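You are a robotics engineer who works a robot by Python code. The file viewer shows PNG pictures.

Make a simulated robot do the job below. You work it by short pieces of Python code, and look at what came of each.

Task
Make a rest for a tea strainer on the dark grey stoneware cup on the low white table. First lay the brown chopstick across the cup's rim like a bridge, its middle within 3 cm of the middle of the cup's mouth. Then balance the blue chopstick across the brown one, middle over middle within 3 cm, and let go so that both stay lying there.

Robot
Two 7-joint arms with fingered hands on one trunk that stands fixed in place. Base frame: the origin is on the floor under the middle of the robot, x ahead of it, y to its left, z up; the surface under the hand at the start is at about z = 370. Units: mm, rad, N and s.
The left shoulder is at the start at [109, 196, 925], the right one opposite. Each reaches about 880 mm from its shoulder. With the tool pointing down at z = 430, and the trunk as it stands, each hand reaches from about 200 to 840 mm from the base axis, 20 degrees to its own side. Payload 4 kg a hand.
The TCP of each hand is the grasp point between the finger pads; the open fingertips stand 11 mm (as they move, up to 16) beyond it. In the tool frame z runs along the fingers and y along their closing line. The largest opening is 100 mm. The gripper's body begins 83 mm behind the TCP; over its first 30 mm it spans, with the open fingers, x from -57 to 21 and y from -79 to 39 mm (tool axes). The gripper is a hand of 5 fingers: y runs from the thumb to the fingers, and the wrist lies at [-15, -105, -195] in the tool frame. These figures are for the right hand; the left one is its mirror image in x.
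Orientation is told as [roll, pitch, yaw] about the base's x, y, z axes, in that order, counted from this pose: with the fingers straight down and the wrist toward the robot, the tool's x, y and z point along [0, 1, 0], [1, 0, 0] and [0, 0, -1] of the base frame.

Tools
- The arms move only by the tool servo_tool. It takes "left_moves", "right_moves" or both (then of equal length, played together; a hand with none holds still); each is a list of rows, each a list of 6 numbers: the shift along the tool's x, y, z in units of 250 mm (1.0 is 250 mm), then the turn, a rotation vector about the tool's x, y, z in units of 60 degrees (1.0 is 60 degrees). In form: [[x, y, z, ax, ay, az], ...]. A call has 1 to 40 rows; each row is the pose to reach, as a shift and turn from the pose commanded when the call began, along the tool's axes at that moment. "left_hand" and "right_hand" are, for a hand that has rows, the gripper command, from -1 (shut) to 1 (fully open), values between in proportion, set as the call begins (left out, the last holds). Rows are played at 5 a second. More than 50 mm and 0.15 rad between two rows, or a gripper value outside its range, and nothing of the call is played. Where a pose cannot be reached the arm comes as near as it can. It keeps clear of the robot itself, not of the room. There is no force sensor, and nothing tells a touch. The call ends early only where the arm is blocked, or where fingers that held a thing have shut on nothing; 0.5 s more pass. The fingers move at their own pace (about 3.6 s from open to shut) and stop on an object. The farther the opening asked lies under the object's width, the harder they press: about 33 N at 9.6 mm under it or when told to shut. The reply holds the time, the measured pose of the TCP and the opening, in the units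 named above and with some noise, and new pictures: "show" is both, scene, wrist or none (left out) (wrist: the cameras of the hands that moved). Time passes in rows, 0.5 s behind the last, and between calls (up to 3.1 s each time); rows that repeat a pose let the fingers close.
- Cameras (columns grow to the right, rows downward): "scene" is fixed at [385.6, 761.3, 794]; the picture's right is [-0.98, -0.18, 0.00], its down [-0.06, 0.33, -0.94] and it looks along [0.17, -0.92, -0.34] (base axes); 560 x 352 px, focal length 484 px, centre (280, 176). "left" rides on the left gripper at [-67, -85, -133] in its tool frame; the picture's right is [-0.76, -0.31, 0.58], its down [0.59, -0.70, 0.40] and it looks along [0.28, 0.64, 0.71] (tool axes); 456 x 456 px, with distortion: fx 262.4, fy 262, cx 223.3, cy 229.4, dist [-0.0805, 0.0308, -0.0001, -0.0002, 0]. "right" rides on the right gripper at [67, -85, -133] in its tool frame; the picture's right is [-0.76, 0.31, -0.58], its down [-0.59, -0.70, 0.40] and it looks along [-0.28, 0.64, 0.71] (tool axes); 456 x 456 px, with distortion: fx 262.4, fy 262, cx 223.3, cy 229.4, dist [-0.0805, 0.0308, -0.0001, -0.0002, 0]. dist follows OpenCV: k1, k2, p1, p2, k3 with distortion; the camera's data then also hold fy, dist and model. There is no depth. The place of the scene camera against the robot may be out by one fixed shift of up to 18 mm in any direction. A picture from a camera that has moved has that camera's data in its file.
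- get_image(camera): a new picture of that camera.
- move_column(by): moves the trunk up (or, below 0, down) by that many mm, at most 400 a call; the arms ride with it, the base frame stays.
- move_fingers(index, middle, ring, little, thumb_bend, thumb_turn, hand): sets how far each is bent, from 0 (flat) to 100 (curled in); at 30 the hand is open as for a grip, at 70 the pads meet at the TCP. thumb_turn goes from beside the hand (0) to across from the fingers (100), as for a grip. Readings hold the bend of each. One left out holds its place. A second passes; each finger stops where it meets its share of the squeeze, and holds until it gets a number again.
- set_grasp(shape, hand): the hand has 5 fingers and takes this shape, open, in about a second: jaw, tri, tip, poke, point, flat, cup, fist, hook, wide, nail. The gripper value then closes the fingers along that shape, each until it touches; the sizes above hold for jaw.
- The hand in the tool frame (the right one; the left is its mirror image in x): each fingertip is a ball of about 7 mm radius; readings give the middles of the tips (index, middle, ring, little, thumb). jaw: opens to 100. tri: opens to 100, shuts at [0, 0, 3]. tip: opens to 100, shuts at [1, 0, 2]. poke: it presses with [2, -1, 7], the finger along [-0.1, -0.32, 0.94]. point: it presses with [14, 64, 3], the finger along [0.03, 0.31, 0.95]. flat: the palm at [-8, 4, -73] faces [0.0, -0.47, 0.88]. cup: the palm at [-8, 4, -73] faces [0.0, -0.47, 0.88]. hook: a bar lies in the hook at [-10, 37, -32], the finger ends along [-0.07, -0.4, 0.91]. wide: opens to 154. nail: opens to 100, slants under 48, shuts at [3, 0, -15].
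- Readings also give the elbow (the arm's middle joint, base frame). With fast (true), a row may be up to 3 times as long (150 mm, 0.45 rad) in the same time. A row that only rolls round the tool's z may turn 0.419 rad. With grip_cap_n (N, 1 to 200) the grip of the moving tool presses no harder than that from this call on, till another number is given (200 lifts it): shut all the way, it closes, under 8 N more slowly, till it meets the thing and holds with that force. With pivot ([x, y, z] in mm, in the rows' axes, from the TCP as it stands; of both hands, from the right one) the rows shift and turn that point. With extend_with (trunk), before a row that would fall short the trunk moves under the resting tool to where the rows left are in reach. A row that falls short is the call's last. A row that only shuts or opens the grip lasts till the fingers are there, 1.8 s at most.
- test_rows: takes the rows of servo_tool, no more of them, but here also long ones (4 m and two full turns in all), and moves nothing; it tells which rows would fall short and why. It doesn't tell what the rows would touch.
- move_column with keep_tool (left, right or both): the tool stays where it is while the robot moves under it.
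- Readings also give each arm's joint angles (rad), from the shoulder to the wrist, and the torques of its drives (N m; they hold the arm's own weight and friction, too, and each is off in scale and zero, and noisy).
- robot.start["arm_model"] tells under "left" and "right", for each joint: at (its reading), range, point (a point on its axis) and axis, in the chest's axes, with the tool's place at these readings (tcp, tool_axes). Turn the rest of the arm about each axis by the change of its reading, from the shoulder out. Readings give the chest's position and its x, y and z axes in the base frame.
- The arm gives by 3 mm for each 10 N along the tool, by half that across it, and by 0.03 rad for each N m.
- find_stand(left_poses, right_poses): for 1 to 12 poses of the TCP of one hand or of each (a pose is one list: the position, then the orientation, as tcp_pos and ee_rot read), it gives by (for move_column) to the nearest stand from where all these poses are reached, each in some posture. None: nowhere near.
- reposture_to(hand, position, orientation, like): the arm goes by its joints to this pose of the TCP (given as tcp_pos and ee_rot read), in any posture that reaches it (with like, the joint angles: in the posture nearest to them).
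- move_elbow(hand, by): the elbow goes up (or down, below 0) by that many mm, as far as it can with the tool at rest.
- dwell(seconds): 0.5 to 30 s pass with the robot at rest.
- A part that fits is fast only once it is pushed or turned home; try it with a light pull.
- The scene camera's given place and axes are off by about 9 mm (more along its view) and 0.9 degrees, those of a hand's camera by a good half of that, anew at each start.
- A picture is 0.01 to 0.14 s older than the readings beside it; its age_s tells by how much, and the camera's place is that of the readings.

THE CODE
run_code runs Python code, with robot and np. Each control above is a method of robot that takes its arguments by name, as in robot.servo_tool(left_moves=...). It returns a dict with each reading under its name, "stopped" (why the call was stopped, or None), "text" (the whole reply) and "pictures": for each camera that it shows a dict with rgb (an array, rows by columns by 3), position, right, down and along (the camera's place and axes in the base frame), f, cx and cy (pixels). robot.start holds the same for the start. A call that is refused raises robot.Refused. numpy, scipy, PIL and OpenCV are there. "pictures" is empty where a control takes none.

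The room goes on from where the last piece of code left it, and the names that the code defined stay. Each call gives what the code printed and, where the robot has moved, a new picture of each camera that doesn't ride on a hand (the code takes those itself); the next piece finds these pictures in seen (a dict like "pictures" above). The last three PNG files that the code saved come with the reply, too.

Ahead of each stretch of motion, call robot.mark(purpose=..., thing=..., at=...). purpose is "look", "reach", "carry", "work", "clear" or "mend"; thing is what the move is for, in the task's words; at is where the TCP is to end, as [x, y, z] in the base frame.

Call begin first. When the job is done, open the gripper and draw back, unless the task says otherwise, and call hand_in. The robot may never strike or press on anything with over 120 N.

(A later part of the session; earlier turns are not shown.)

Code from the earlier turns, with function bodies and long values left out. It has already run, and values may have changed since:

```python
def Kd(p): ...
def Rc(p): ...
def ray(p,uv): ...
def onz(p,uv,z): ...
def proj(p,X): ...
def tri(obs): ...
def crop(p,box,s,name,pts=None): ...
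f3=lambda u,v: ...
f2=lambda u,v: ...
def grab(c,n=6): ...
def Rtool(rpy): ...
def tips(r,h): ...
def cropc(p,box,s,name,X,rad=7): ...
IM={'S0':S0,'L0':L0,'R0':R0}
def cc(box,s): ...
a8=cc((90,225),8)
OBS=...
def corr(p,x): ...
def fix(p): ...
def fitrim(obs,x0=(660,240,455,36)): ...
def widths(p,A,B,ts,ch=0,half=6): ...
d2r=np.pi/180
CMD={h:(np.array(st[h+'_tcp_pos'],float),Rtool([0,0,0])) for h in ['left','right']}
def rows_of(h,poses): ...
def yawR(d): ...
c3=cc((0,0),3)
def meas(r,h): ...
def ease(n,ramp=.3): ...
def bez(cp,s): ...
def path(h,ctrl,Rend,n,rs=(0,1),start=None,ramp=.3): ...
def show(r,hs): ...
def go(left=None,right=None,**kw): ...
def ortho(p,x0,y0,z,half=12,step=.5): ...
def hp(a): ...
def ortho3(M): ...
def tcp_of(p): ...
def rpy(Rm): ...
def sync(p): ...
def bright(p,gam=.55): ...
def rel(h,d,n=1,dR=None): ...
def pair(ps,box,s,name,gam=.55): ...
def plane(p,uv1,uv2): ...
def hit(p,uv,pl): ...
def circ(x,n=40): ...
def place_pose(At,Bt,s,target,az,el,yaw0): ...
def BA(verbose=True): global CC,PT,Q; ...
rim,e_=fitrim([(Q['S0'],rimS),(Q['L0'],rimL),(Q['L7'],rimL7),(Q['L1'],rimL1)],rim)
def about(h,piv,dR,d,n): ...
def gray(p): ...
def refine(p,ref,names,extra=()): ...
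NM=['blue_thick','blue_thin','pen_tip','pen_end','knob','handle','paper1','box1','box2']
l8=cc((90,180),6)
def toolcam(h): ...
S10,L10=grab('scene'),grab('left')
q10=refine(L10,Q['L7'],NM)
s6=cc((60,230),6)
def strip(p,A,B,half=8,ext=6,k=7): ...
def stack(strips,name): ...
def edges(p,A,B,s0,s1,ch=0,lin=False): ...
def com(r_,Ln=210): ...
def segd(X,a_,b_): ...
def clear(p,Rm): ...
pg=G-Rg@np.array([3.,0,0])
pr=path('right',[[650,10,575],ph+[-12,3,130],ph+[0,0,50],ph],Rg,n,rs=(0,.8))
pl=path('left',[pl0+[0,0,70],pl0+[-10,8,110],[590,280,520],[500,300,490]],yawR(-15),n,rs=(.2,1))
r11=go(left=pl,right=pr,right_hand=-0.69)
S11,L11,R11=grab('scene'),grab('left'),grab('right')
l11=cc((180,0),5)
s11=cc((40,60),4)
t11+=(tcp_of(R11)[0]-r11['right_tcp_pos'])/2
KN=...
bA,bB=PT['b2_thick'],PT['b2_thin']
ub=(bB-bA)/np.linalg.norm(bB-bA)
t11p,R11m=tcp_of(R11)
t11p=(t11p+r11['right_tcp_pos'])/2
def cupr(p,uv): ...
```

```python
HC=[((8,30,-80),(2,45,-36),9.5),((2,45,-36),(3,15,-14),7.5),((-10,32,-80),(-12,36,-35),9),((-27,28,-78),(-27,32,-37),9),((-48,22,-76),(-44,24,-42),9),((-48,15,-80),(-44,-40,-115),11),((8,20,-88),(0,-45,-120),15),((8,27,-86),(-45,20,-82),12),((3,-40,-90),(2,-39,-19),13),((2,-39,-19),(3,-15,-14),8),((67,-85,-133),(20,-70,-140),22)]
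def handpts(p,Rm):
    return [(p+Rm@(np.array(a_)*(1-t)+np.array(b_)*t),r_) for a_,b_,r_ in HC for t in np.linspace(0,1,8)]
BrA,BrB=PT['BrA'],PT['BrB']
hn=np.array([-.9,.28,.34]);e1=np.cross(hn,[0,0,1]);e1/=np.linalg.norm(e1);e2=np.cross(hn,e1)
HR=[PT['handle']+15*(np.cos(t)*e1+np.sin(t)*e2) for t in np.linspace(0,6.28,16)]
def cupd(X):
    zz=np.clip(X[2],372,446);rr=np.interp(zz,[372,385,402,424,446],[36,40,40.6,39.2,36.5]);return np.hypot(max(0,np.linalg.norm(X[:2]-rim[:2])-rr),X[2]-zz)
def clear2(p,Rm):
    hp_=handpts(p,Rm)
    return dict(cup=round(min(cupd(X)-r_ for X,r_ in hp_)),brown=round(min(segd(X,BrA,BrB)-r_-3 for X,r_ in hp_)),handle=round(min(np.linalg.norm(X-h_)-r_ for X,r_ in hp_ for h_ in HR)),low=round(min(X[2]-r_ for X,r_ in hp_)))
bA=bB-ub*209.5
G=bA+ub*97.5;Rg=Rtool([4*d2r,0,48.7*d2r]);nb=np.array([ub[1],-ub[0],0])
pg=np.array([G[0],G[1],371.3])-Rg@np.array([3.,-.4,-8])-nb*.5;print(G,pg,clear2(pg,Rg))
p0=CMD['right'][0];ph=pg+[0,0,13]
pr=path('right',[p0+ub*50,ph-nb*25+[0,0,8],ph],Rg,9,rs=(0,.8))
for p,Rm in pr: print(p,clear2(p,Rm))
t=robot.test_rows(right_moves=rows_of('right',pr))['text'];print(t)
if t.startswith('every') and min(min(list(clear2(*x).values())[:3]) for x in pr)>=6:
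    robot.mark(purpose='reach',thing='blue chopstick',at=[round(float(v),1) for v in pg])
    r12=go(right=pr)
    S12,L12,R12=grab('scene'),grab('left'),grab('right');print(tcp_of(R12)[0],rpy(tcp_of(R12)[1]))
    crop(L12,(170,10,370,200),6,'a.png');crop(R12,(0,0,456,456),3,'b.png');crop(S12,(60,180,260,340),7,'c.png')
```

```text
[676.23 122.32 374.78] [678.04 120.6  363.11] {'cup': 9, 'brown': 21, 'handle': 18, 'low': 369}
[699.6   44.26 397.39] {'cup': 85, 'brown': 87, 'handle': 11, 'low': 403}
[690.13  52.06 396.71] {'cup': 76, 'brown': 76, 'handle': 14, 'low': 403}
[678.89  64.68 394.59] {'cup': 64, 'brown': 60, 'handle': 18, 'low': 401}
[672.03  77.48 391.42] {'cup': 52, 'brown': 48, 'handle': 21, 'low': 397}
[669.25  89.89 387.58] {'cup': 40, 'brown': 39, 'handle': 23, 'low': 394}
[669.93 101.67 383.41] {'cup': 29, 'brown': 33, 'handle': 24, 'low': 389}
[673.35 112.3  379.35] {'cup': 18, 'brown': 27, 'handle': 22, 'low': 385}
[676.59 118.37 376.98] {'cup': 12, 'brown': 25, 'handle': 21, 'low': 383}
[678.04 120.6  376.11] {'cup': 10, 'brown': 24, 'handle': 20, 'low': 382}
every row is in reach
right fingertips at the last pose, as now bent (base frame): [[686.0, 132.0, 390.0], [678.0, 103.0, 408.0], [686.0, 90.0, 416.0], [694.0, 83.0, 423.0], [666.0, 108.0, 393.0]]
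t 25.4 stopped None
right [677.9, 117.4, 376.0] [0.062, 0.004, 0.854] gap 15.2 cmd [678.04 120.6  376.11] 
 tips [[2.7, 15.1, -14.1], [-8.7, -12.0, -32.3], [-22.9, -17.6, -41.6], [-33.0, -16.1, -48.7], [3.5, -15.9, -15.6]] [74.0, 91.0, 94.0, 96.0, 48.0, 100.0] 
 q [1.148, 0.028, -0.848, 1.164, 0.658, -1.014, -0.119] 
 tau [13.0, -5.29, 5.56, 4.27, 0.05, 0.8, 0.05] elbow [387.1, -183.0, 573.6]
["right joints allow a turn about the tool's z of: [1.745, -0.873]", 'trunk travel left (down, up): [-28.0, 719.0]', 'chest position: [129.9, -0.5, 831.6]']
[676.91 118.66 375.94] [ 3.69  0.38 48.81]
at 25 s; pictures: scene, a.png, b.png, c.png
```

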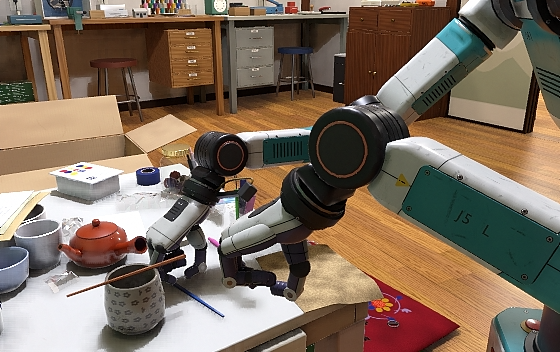

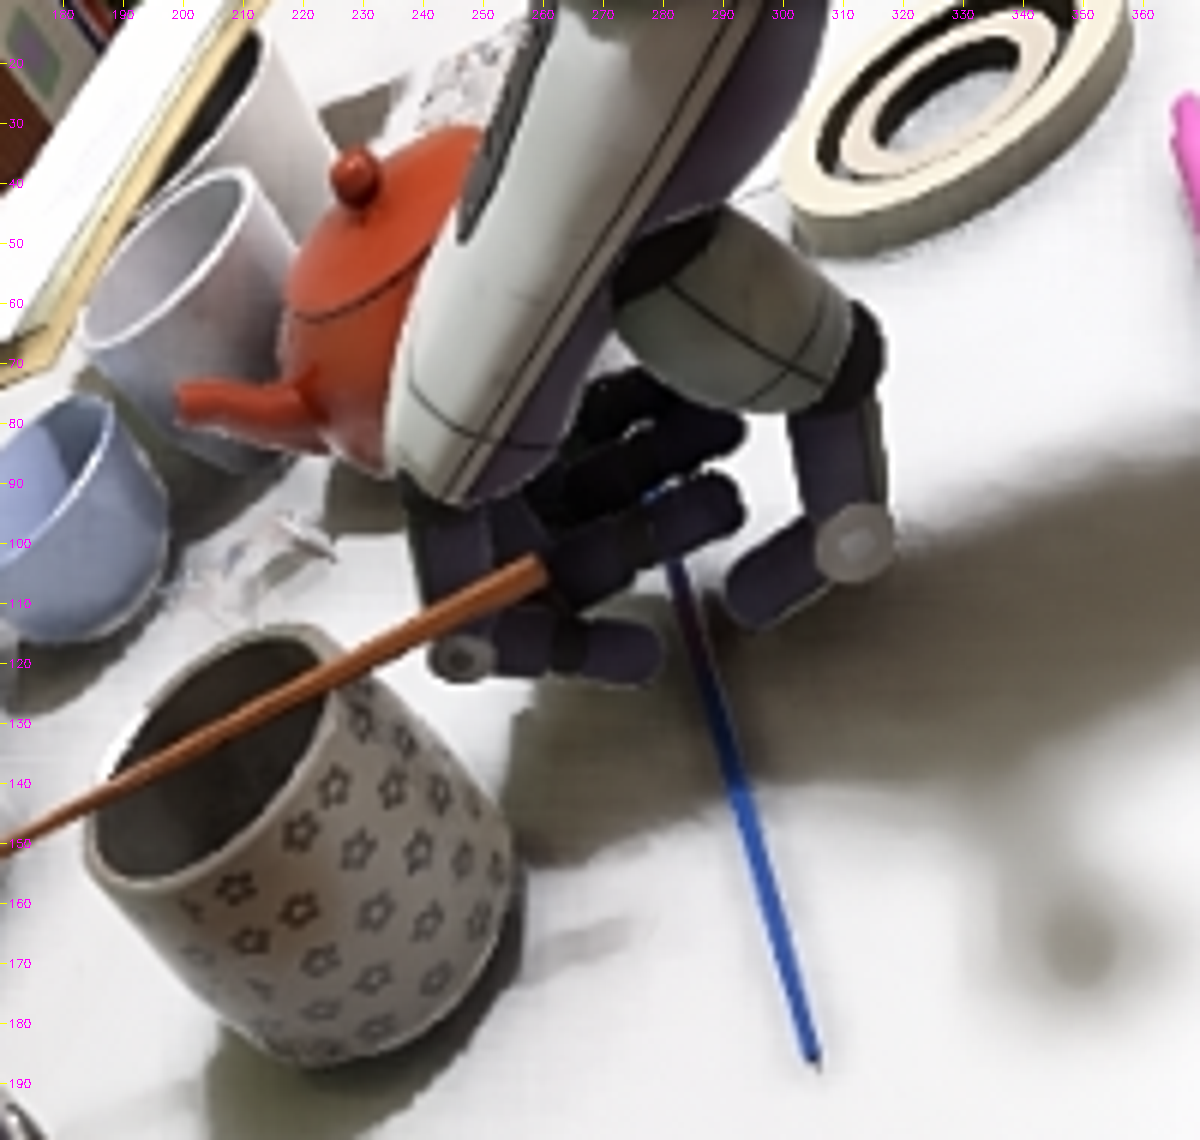

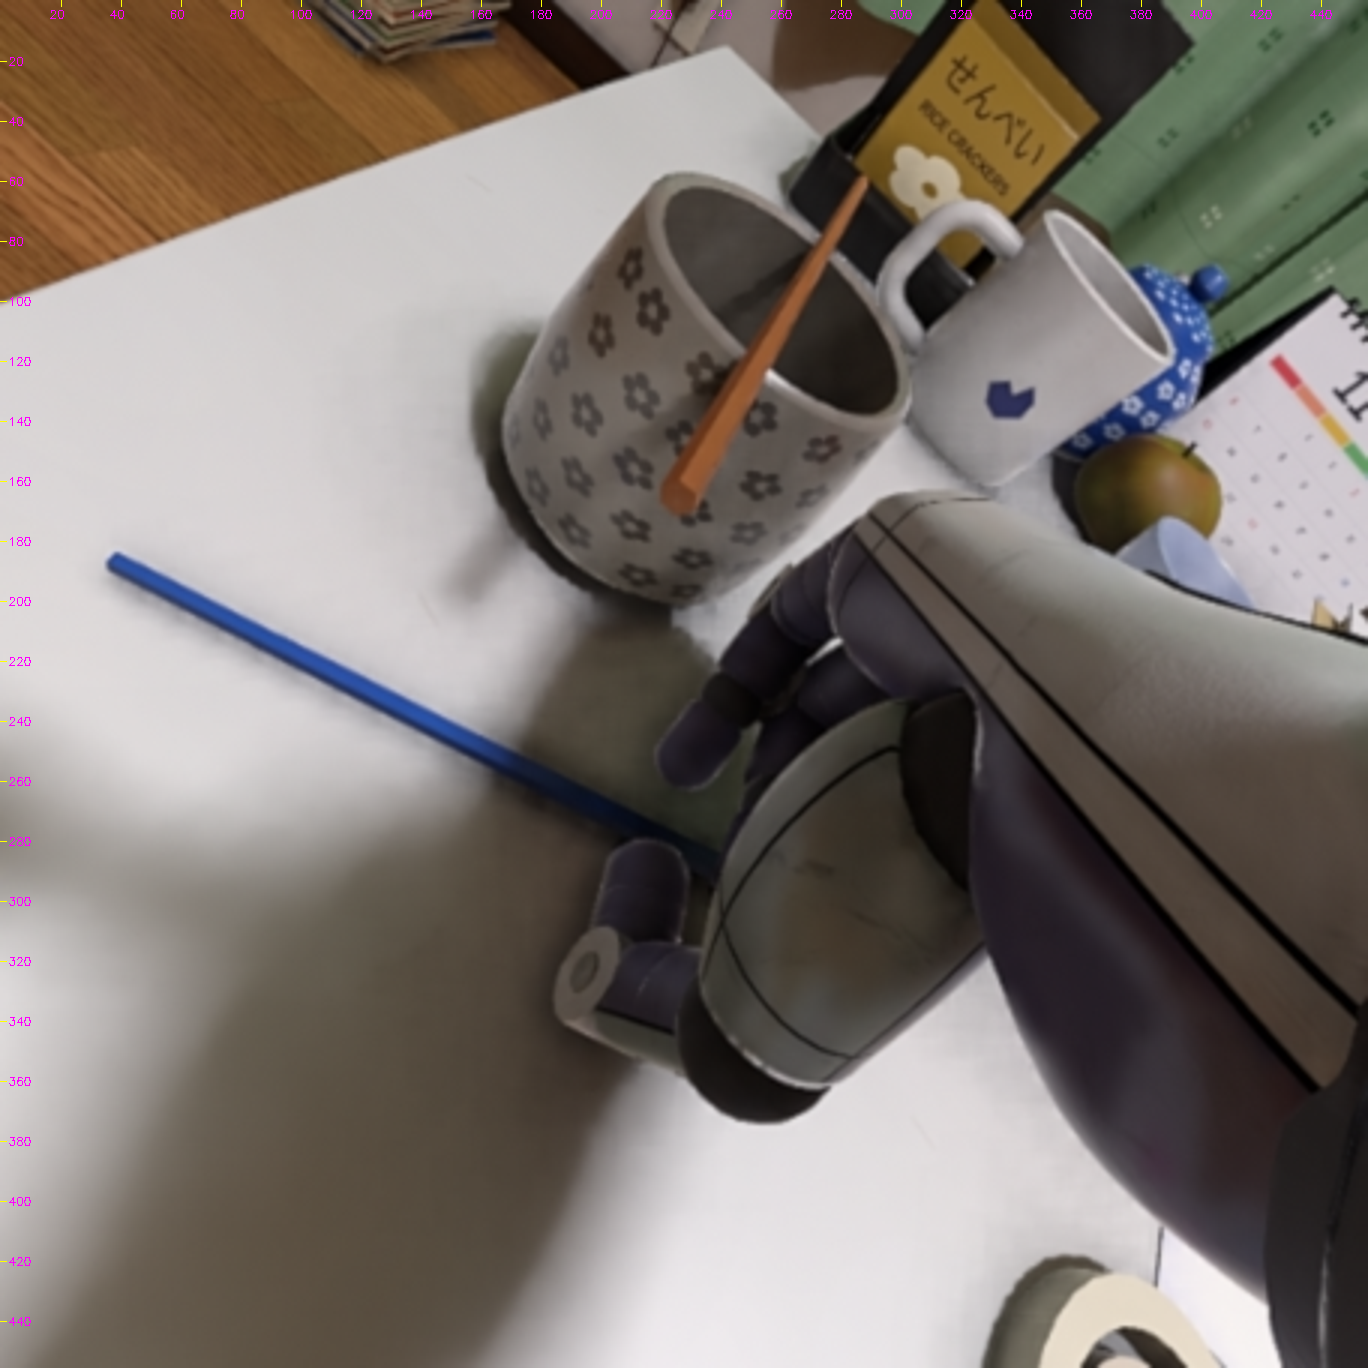

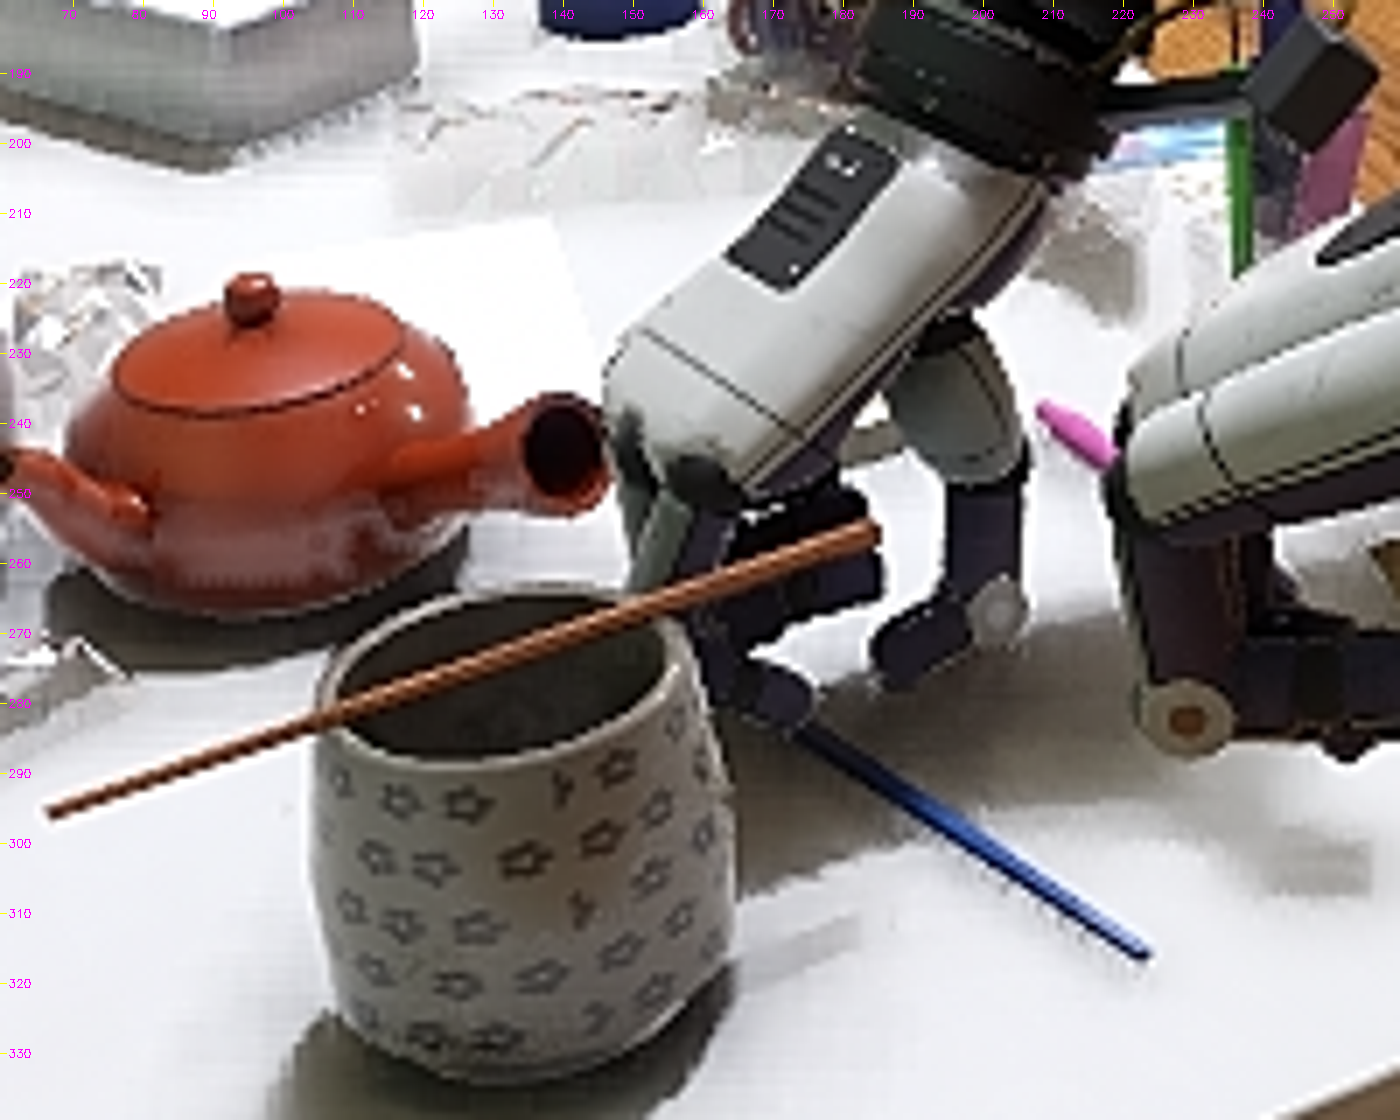

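```python
r13=go(right=rel('right',nb*1.0+[0,0,-14.3],4))
S13,L13,R13=grab('scene'),grab('left'),grab('right');print(tcp_of(R13)[0],rpy(tcp_of(R13)[1]))
crop(bright(L13),(220,70,340,200),9,'a.png');crop(bright(R13),(20,140,300,345),5,'b.png');crop(bright(S13),(120,230,240,330),10,'c.png')
```

```text
t 27.2 stopped None
right [678.0, 120.8, 362.9] [0.063, 0.001, 0.853] gap 16.6 cmd [678.6  121.43 361.81] 
 tips [[3.1, 15.4, -14.4], [-8.7, -12.0, -32.3], [-22.9, -17.6, -41.6], [-33.0, -16.1, -48.7], [3.5, -15.9, -15.6]] [74.0, 91.0, 94.0, 96.0, 48.0, 100.0] 
 q [1.143, 0.014, -0.85, 1.117, 0.66, -0.974, -0.141] 
 tau [11.74, -5.04, 4.81, 2.74, -0.05, 0.49, -0.04] elbow [382.6, -177.6, 574.5]
["right joints allow a turn about the tool's z of: [1.745, -0.698]", 'trunk travel left (down, up): [-28.0, 719.0]', 'chest position: [129.6, -0.6, 831.7]']
[677.8  119.09 362.53] [ 3.57  0.12 48.84]
at 27 s; pictures: scene, a.png, b.png, c.png
```

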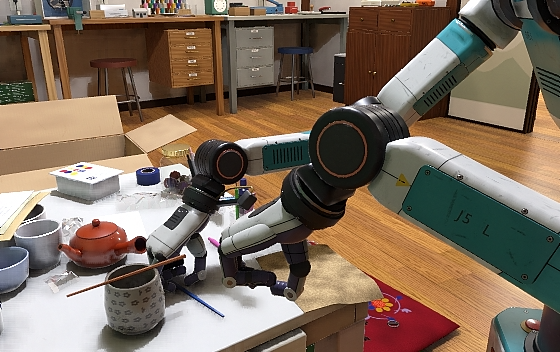

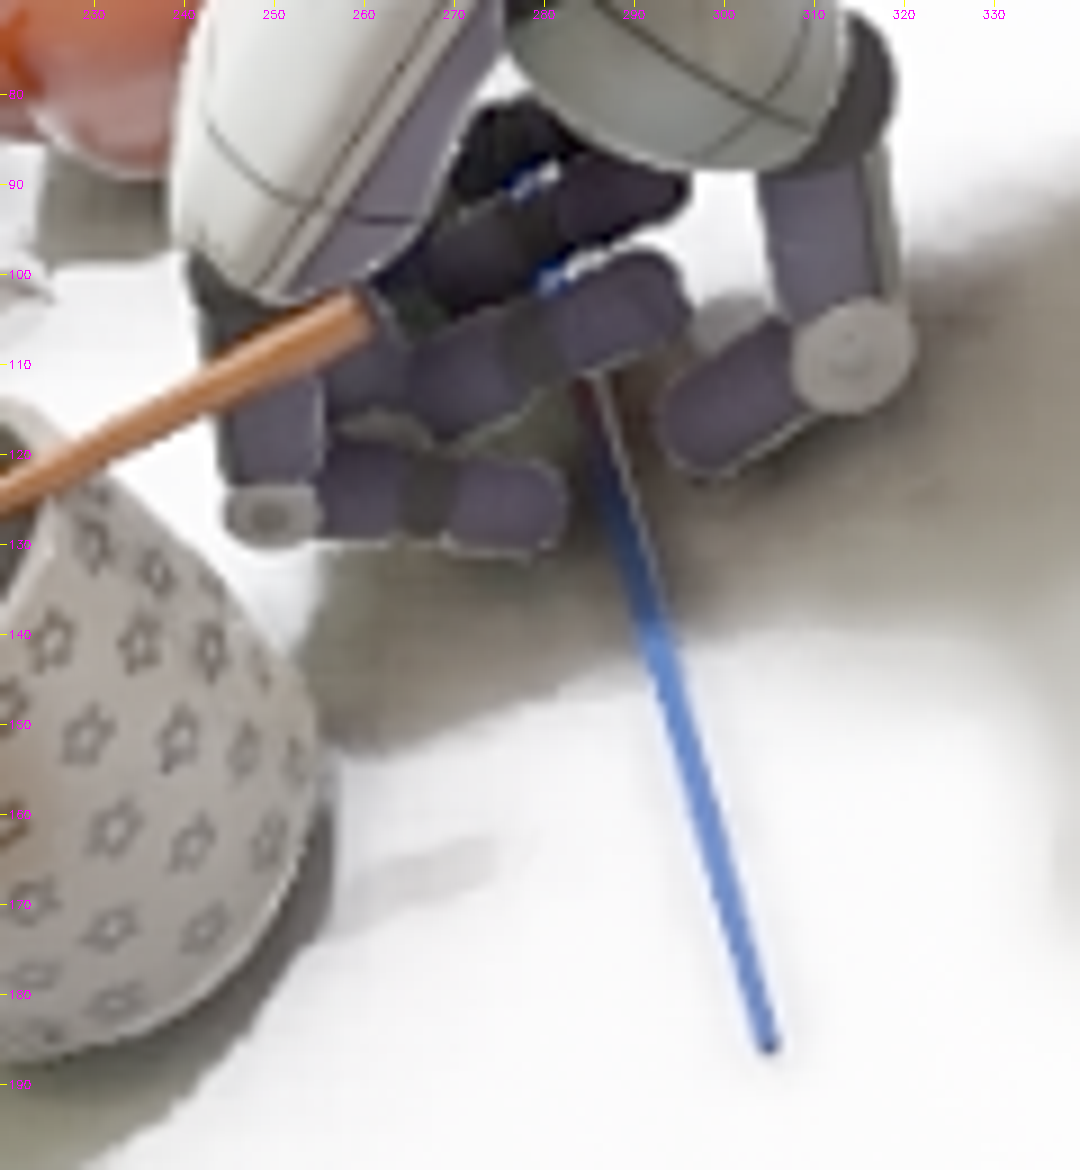

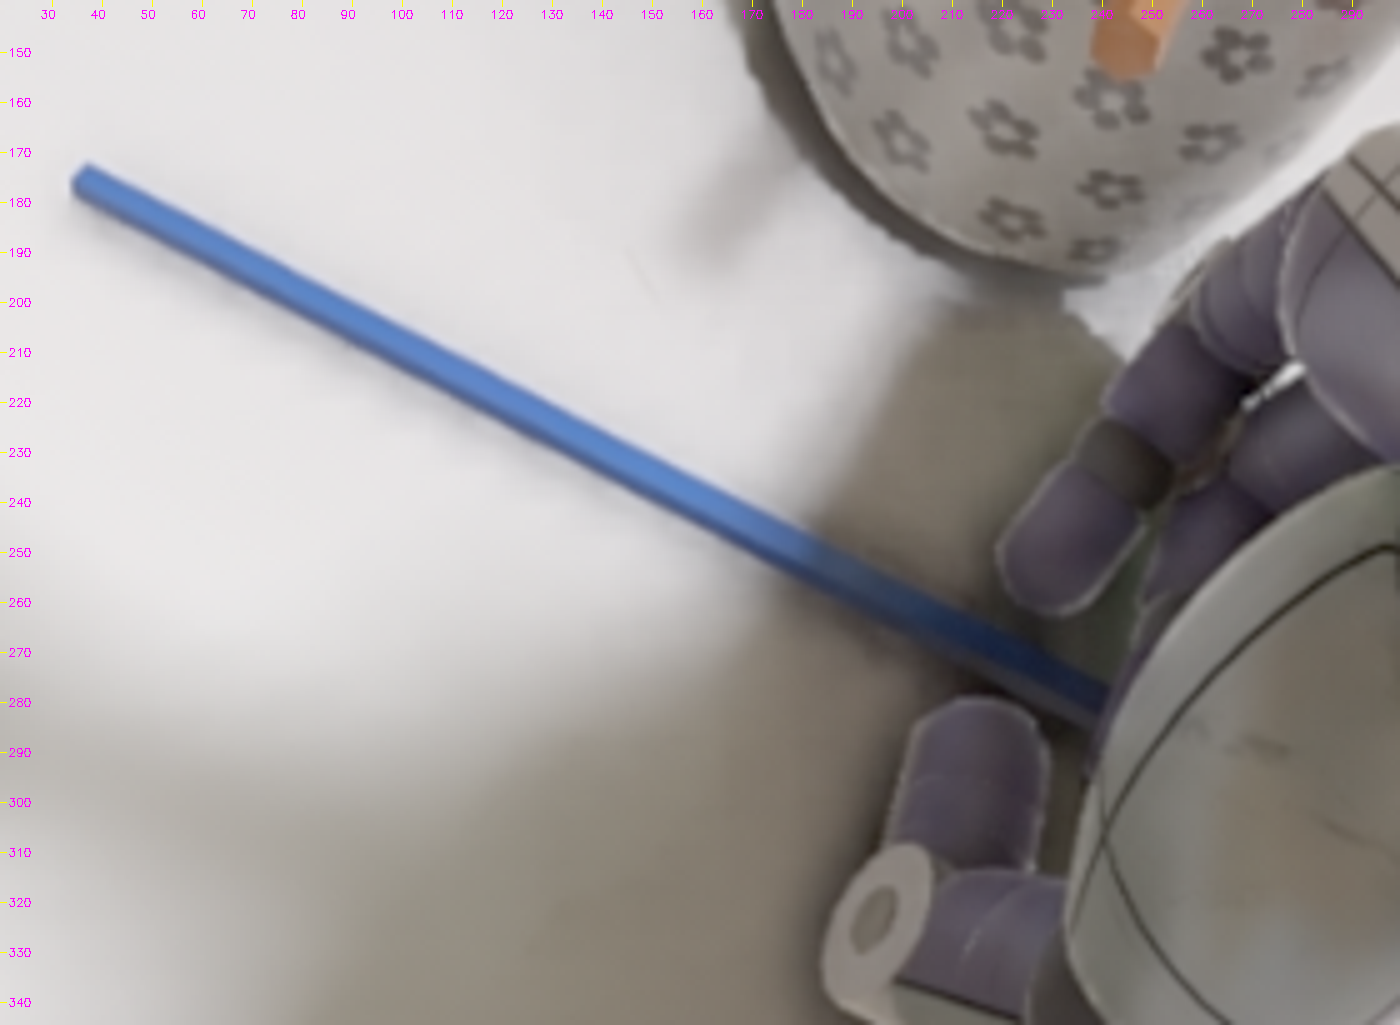

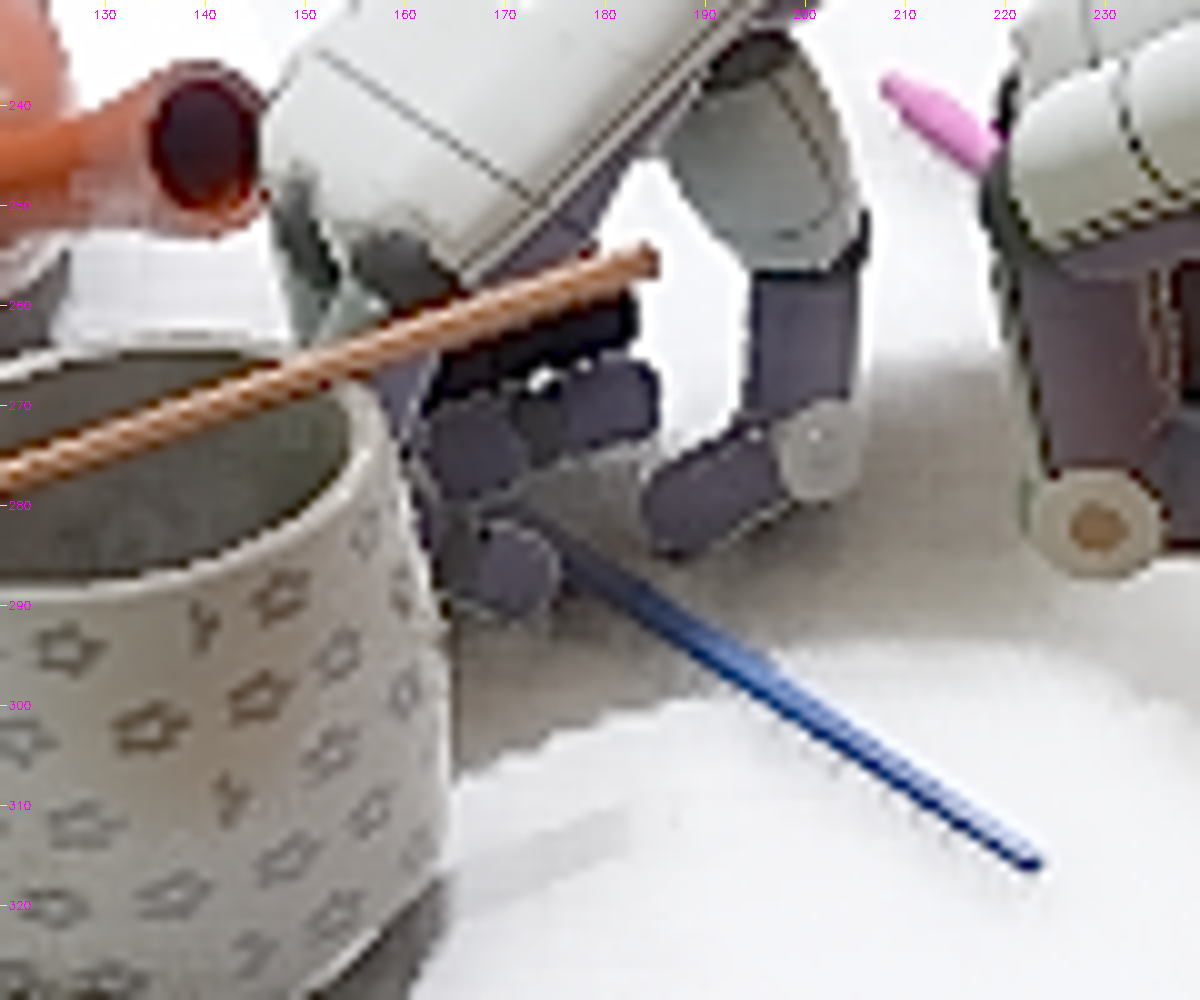

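```python
r14=go(right=[CMD['right']],right_hand=-1,grip_cap_n=5)
S14,L14,R14=grab('scene'),grab('left'),grab('right');print(tcp_of(R14)[0],rpy(tcp_of(R14)[1]))
crop(bright(L14),(220,70,340,200),9,'a.png');crop(bright(R14),(20,140,300,345),5,'b.png');crop(bright(S14),(120,230,240,330),10,'c.png')
```

```text
t 28.7 stopped None
right [676.7, 119.3, 362.1] [0.063, 0.004, 0.851] gap 0.2 cmd [678.6  121.43 361.81] 
 tips [[5.1, 6.3, -16.2], [-9.3, -13.8, -37.4], [-23.9, -17.9, -45.6], [-33.0, -17.3, -53.9], [3.6, -8.0, -15.8]] [79.0, 94.0, 96.0, 99.0, 47.0, 100.0] 
 q [1.143, 0.014, -0.852, 1.114, 0.658, -0.974, -0.141] 
 tau [11.9, -5.31, 5.37, 3.9, 0.28, 0.65, -0.04] elbow [382.6, -177.6, 574.5]
["right joints allow a turn about the tool's z of: [1.745, -0.698]", 'trunk travel left (down, up): [-28.0, 719.0]', 'chest position: [129.8, -0.6, 831.6]']
[678.1  119.89 362.12] [ 3.6   0.24 48.77]
at 29 s; pictures: scene, a.png, b.png, c.png
```

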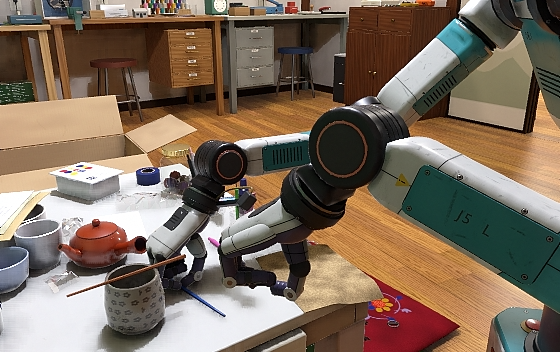

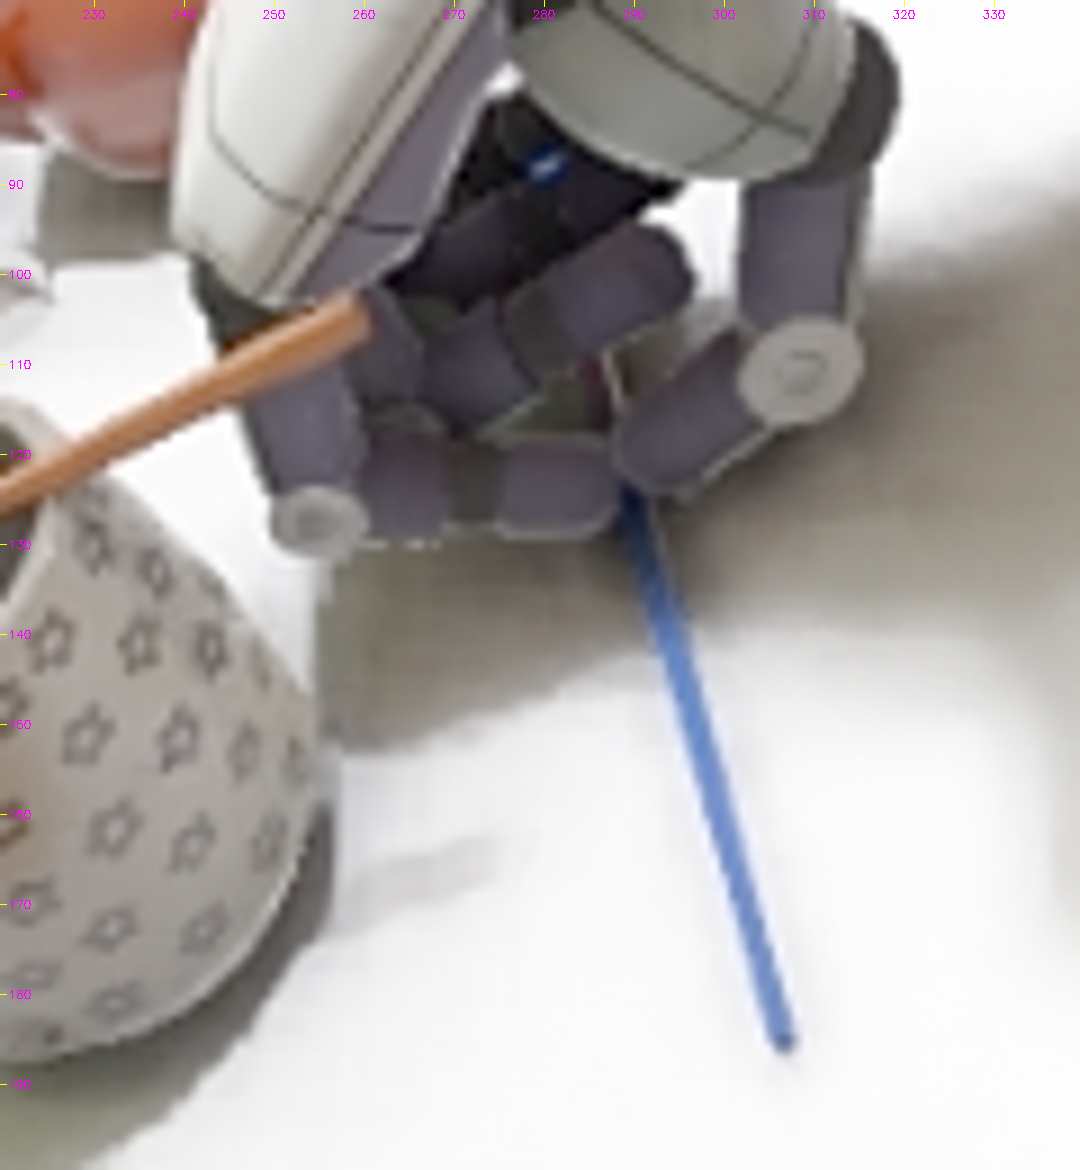

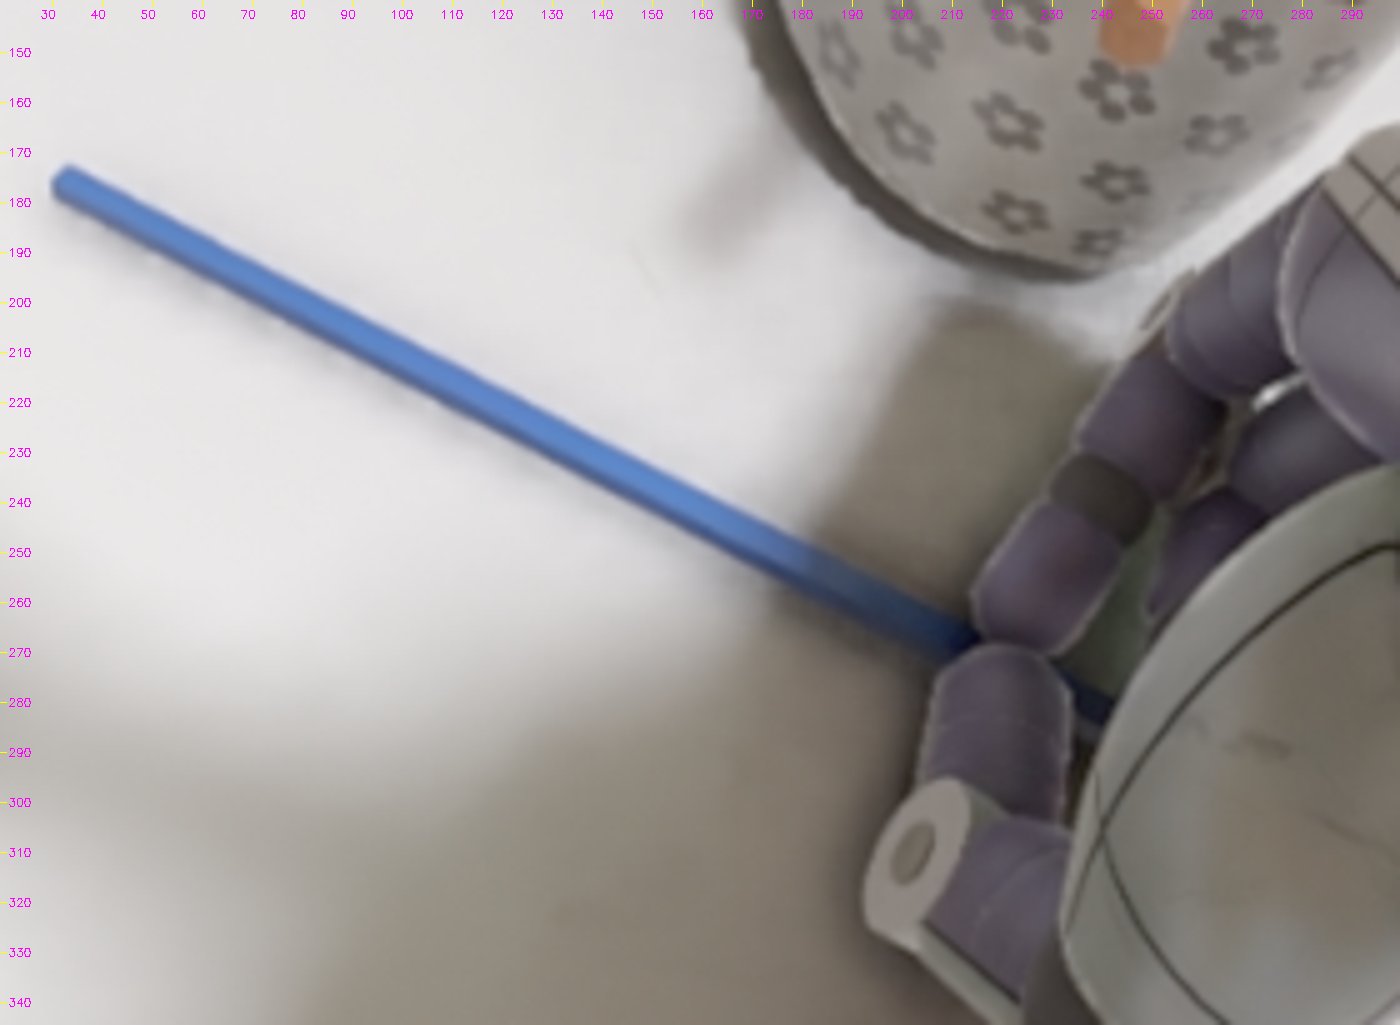

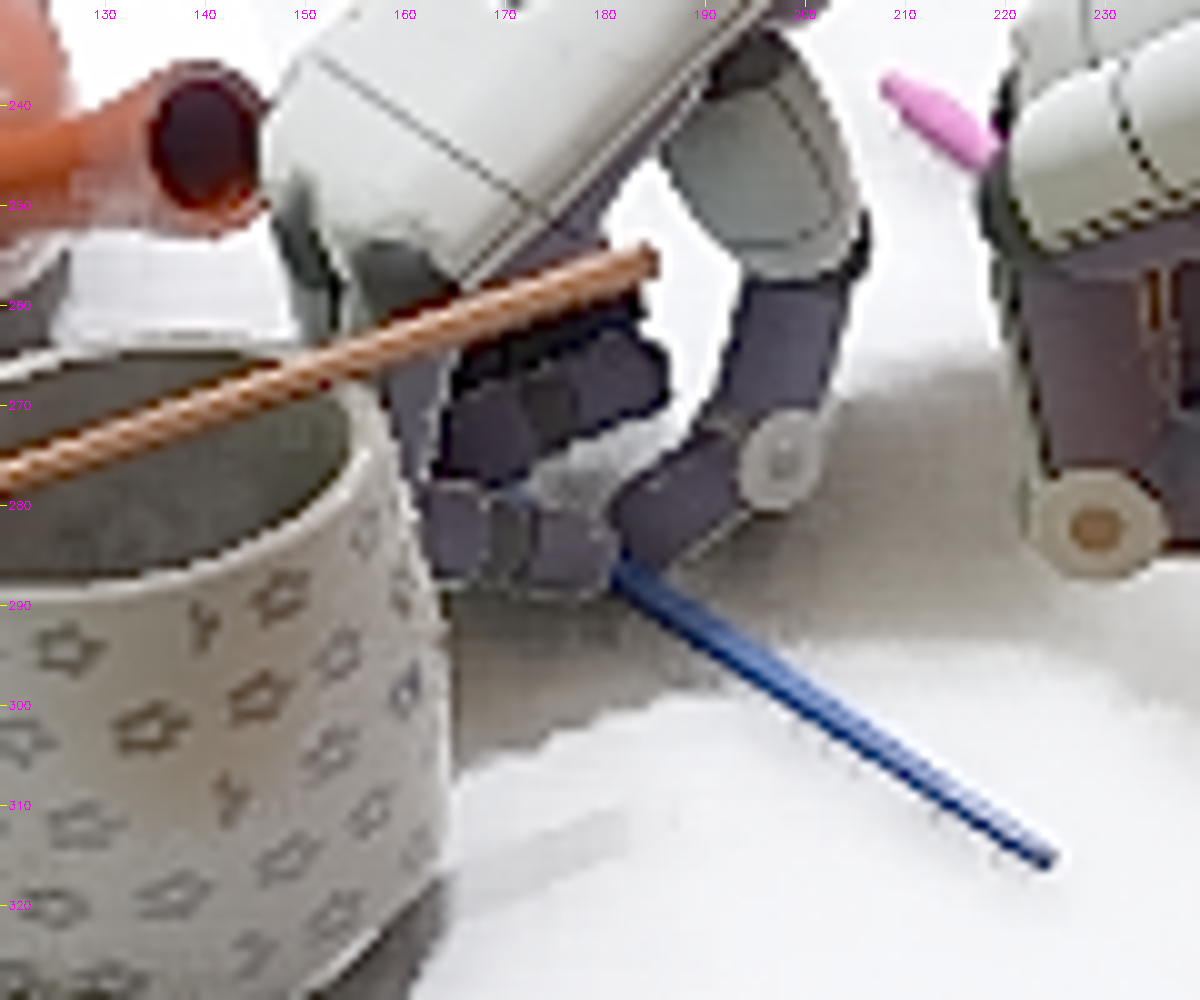

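```python
p,Rm=CMD['right']
robot.mark(purpose='carry',thing='blue chopstick',at=[round(float(v),1) for v in p+[0,0,18]-nb*3])
r15=go(right=[(p+[0,0,z]-nb*k,Rm) for z,k in ((6,0),(13,1),(18,3))])
S15,L15,R15=grab('scene'),grab('left'),grab('right');print(tcp_of(R15)[0],rpy(tcp_of(R15)[1]))
crop(bright(L15),(220,70,340,200),9,'a.png');crop(bright(R15),(0,120,300,345),5,'b.png');crop(bright(S15),(120,230,240,330),10,'c.png')
```

```text
t 29.7 stopped None
right [677.2, 117.9, 378.8] [0.063, 0.002, 0.851] gap 0.0 cmd [676.91 118.95 379.81] 
 tips [[5.2, 4.9, -17.4], [-8.0, -15.1, -46.2], [-23.3, -19.6, -52.3], [-31.8, -18.3, -59.4], [1.9, -7.9, -15.0]] [79.0, 100.0, 100.0, 100.0, 48.0, 100.0] 
 q [1.147, 0.033, -0.845, 1.182, 0.653, -1.025, -0.113] 
 tau [12.61, -5.8, 5.94, 3.68, 0.21, 0.71, -0.01] elbow [385.7, -185.0, 573.4]
["right joints allow a turn about the tool's z of: [1.745, -0.873]", 'trunk travel left (down, up): [-28.0, 719.0]', 'chest position: [129.9, -0.6, 831.6]']
[675.81 118.46 380.4 ] [ 3.58  0.2  48.96]
at 30 s; pictures: scene, a.png, b.png, c.png
```

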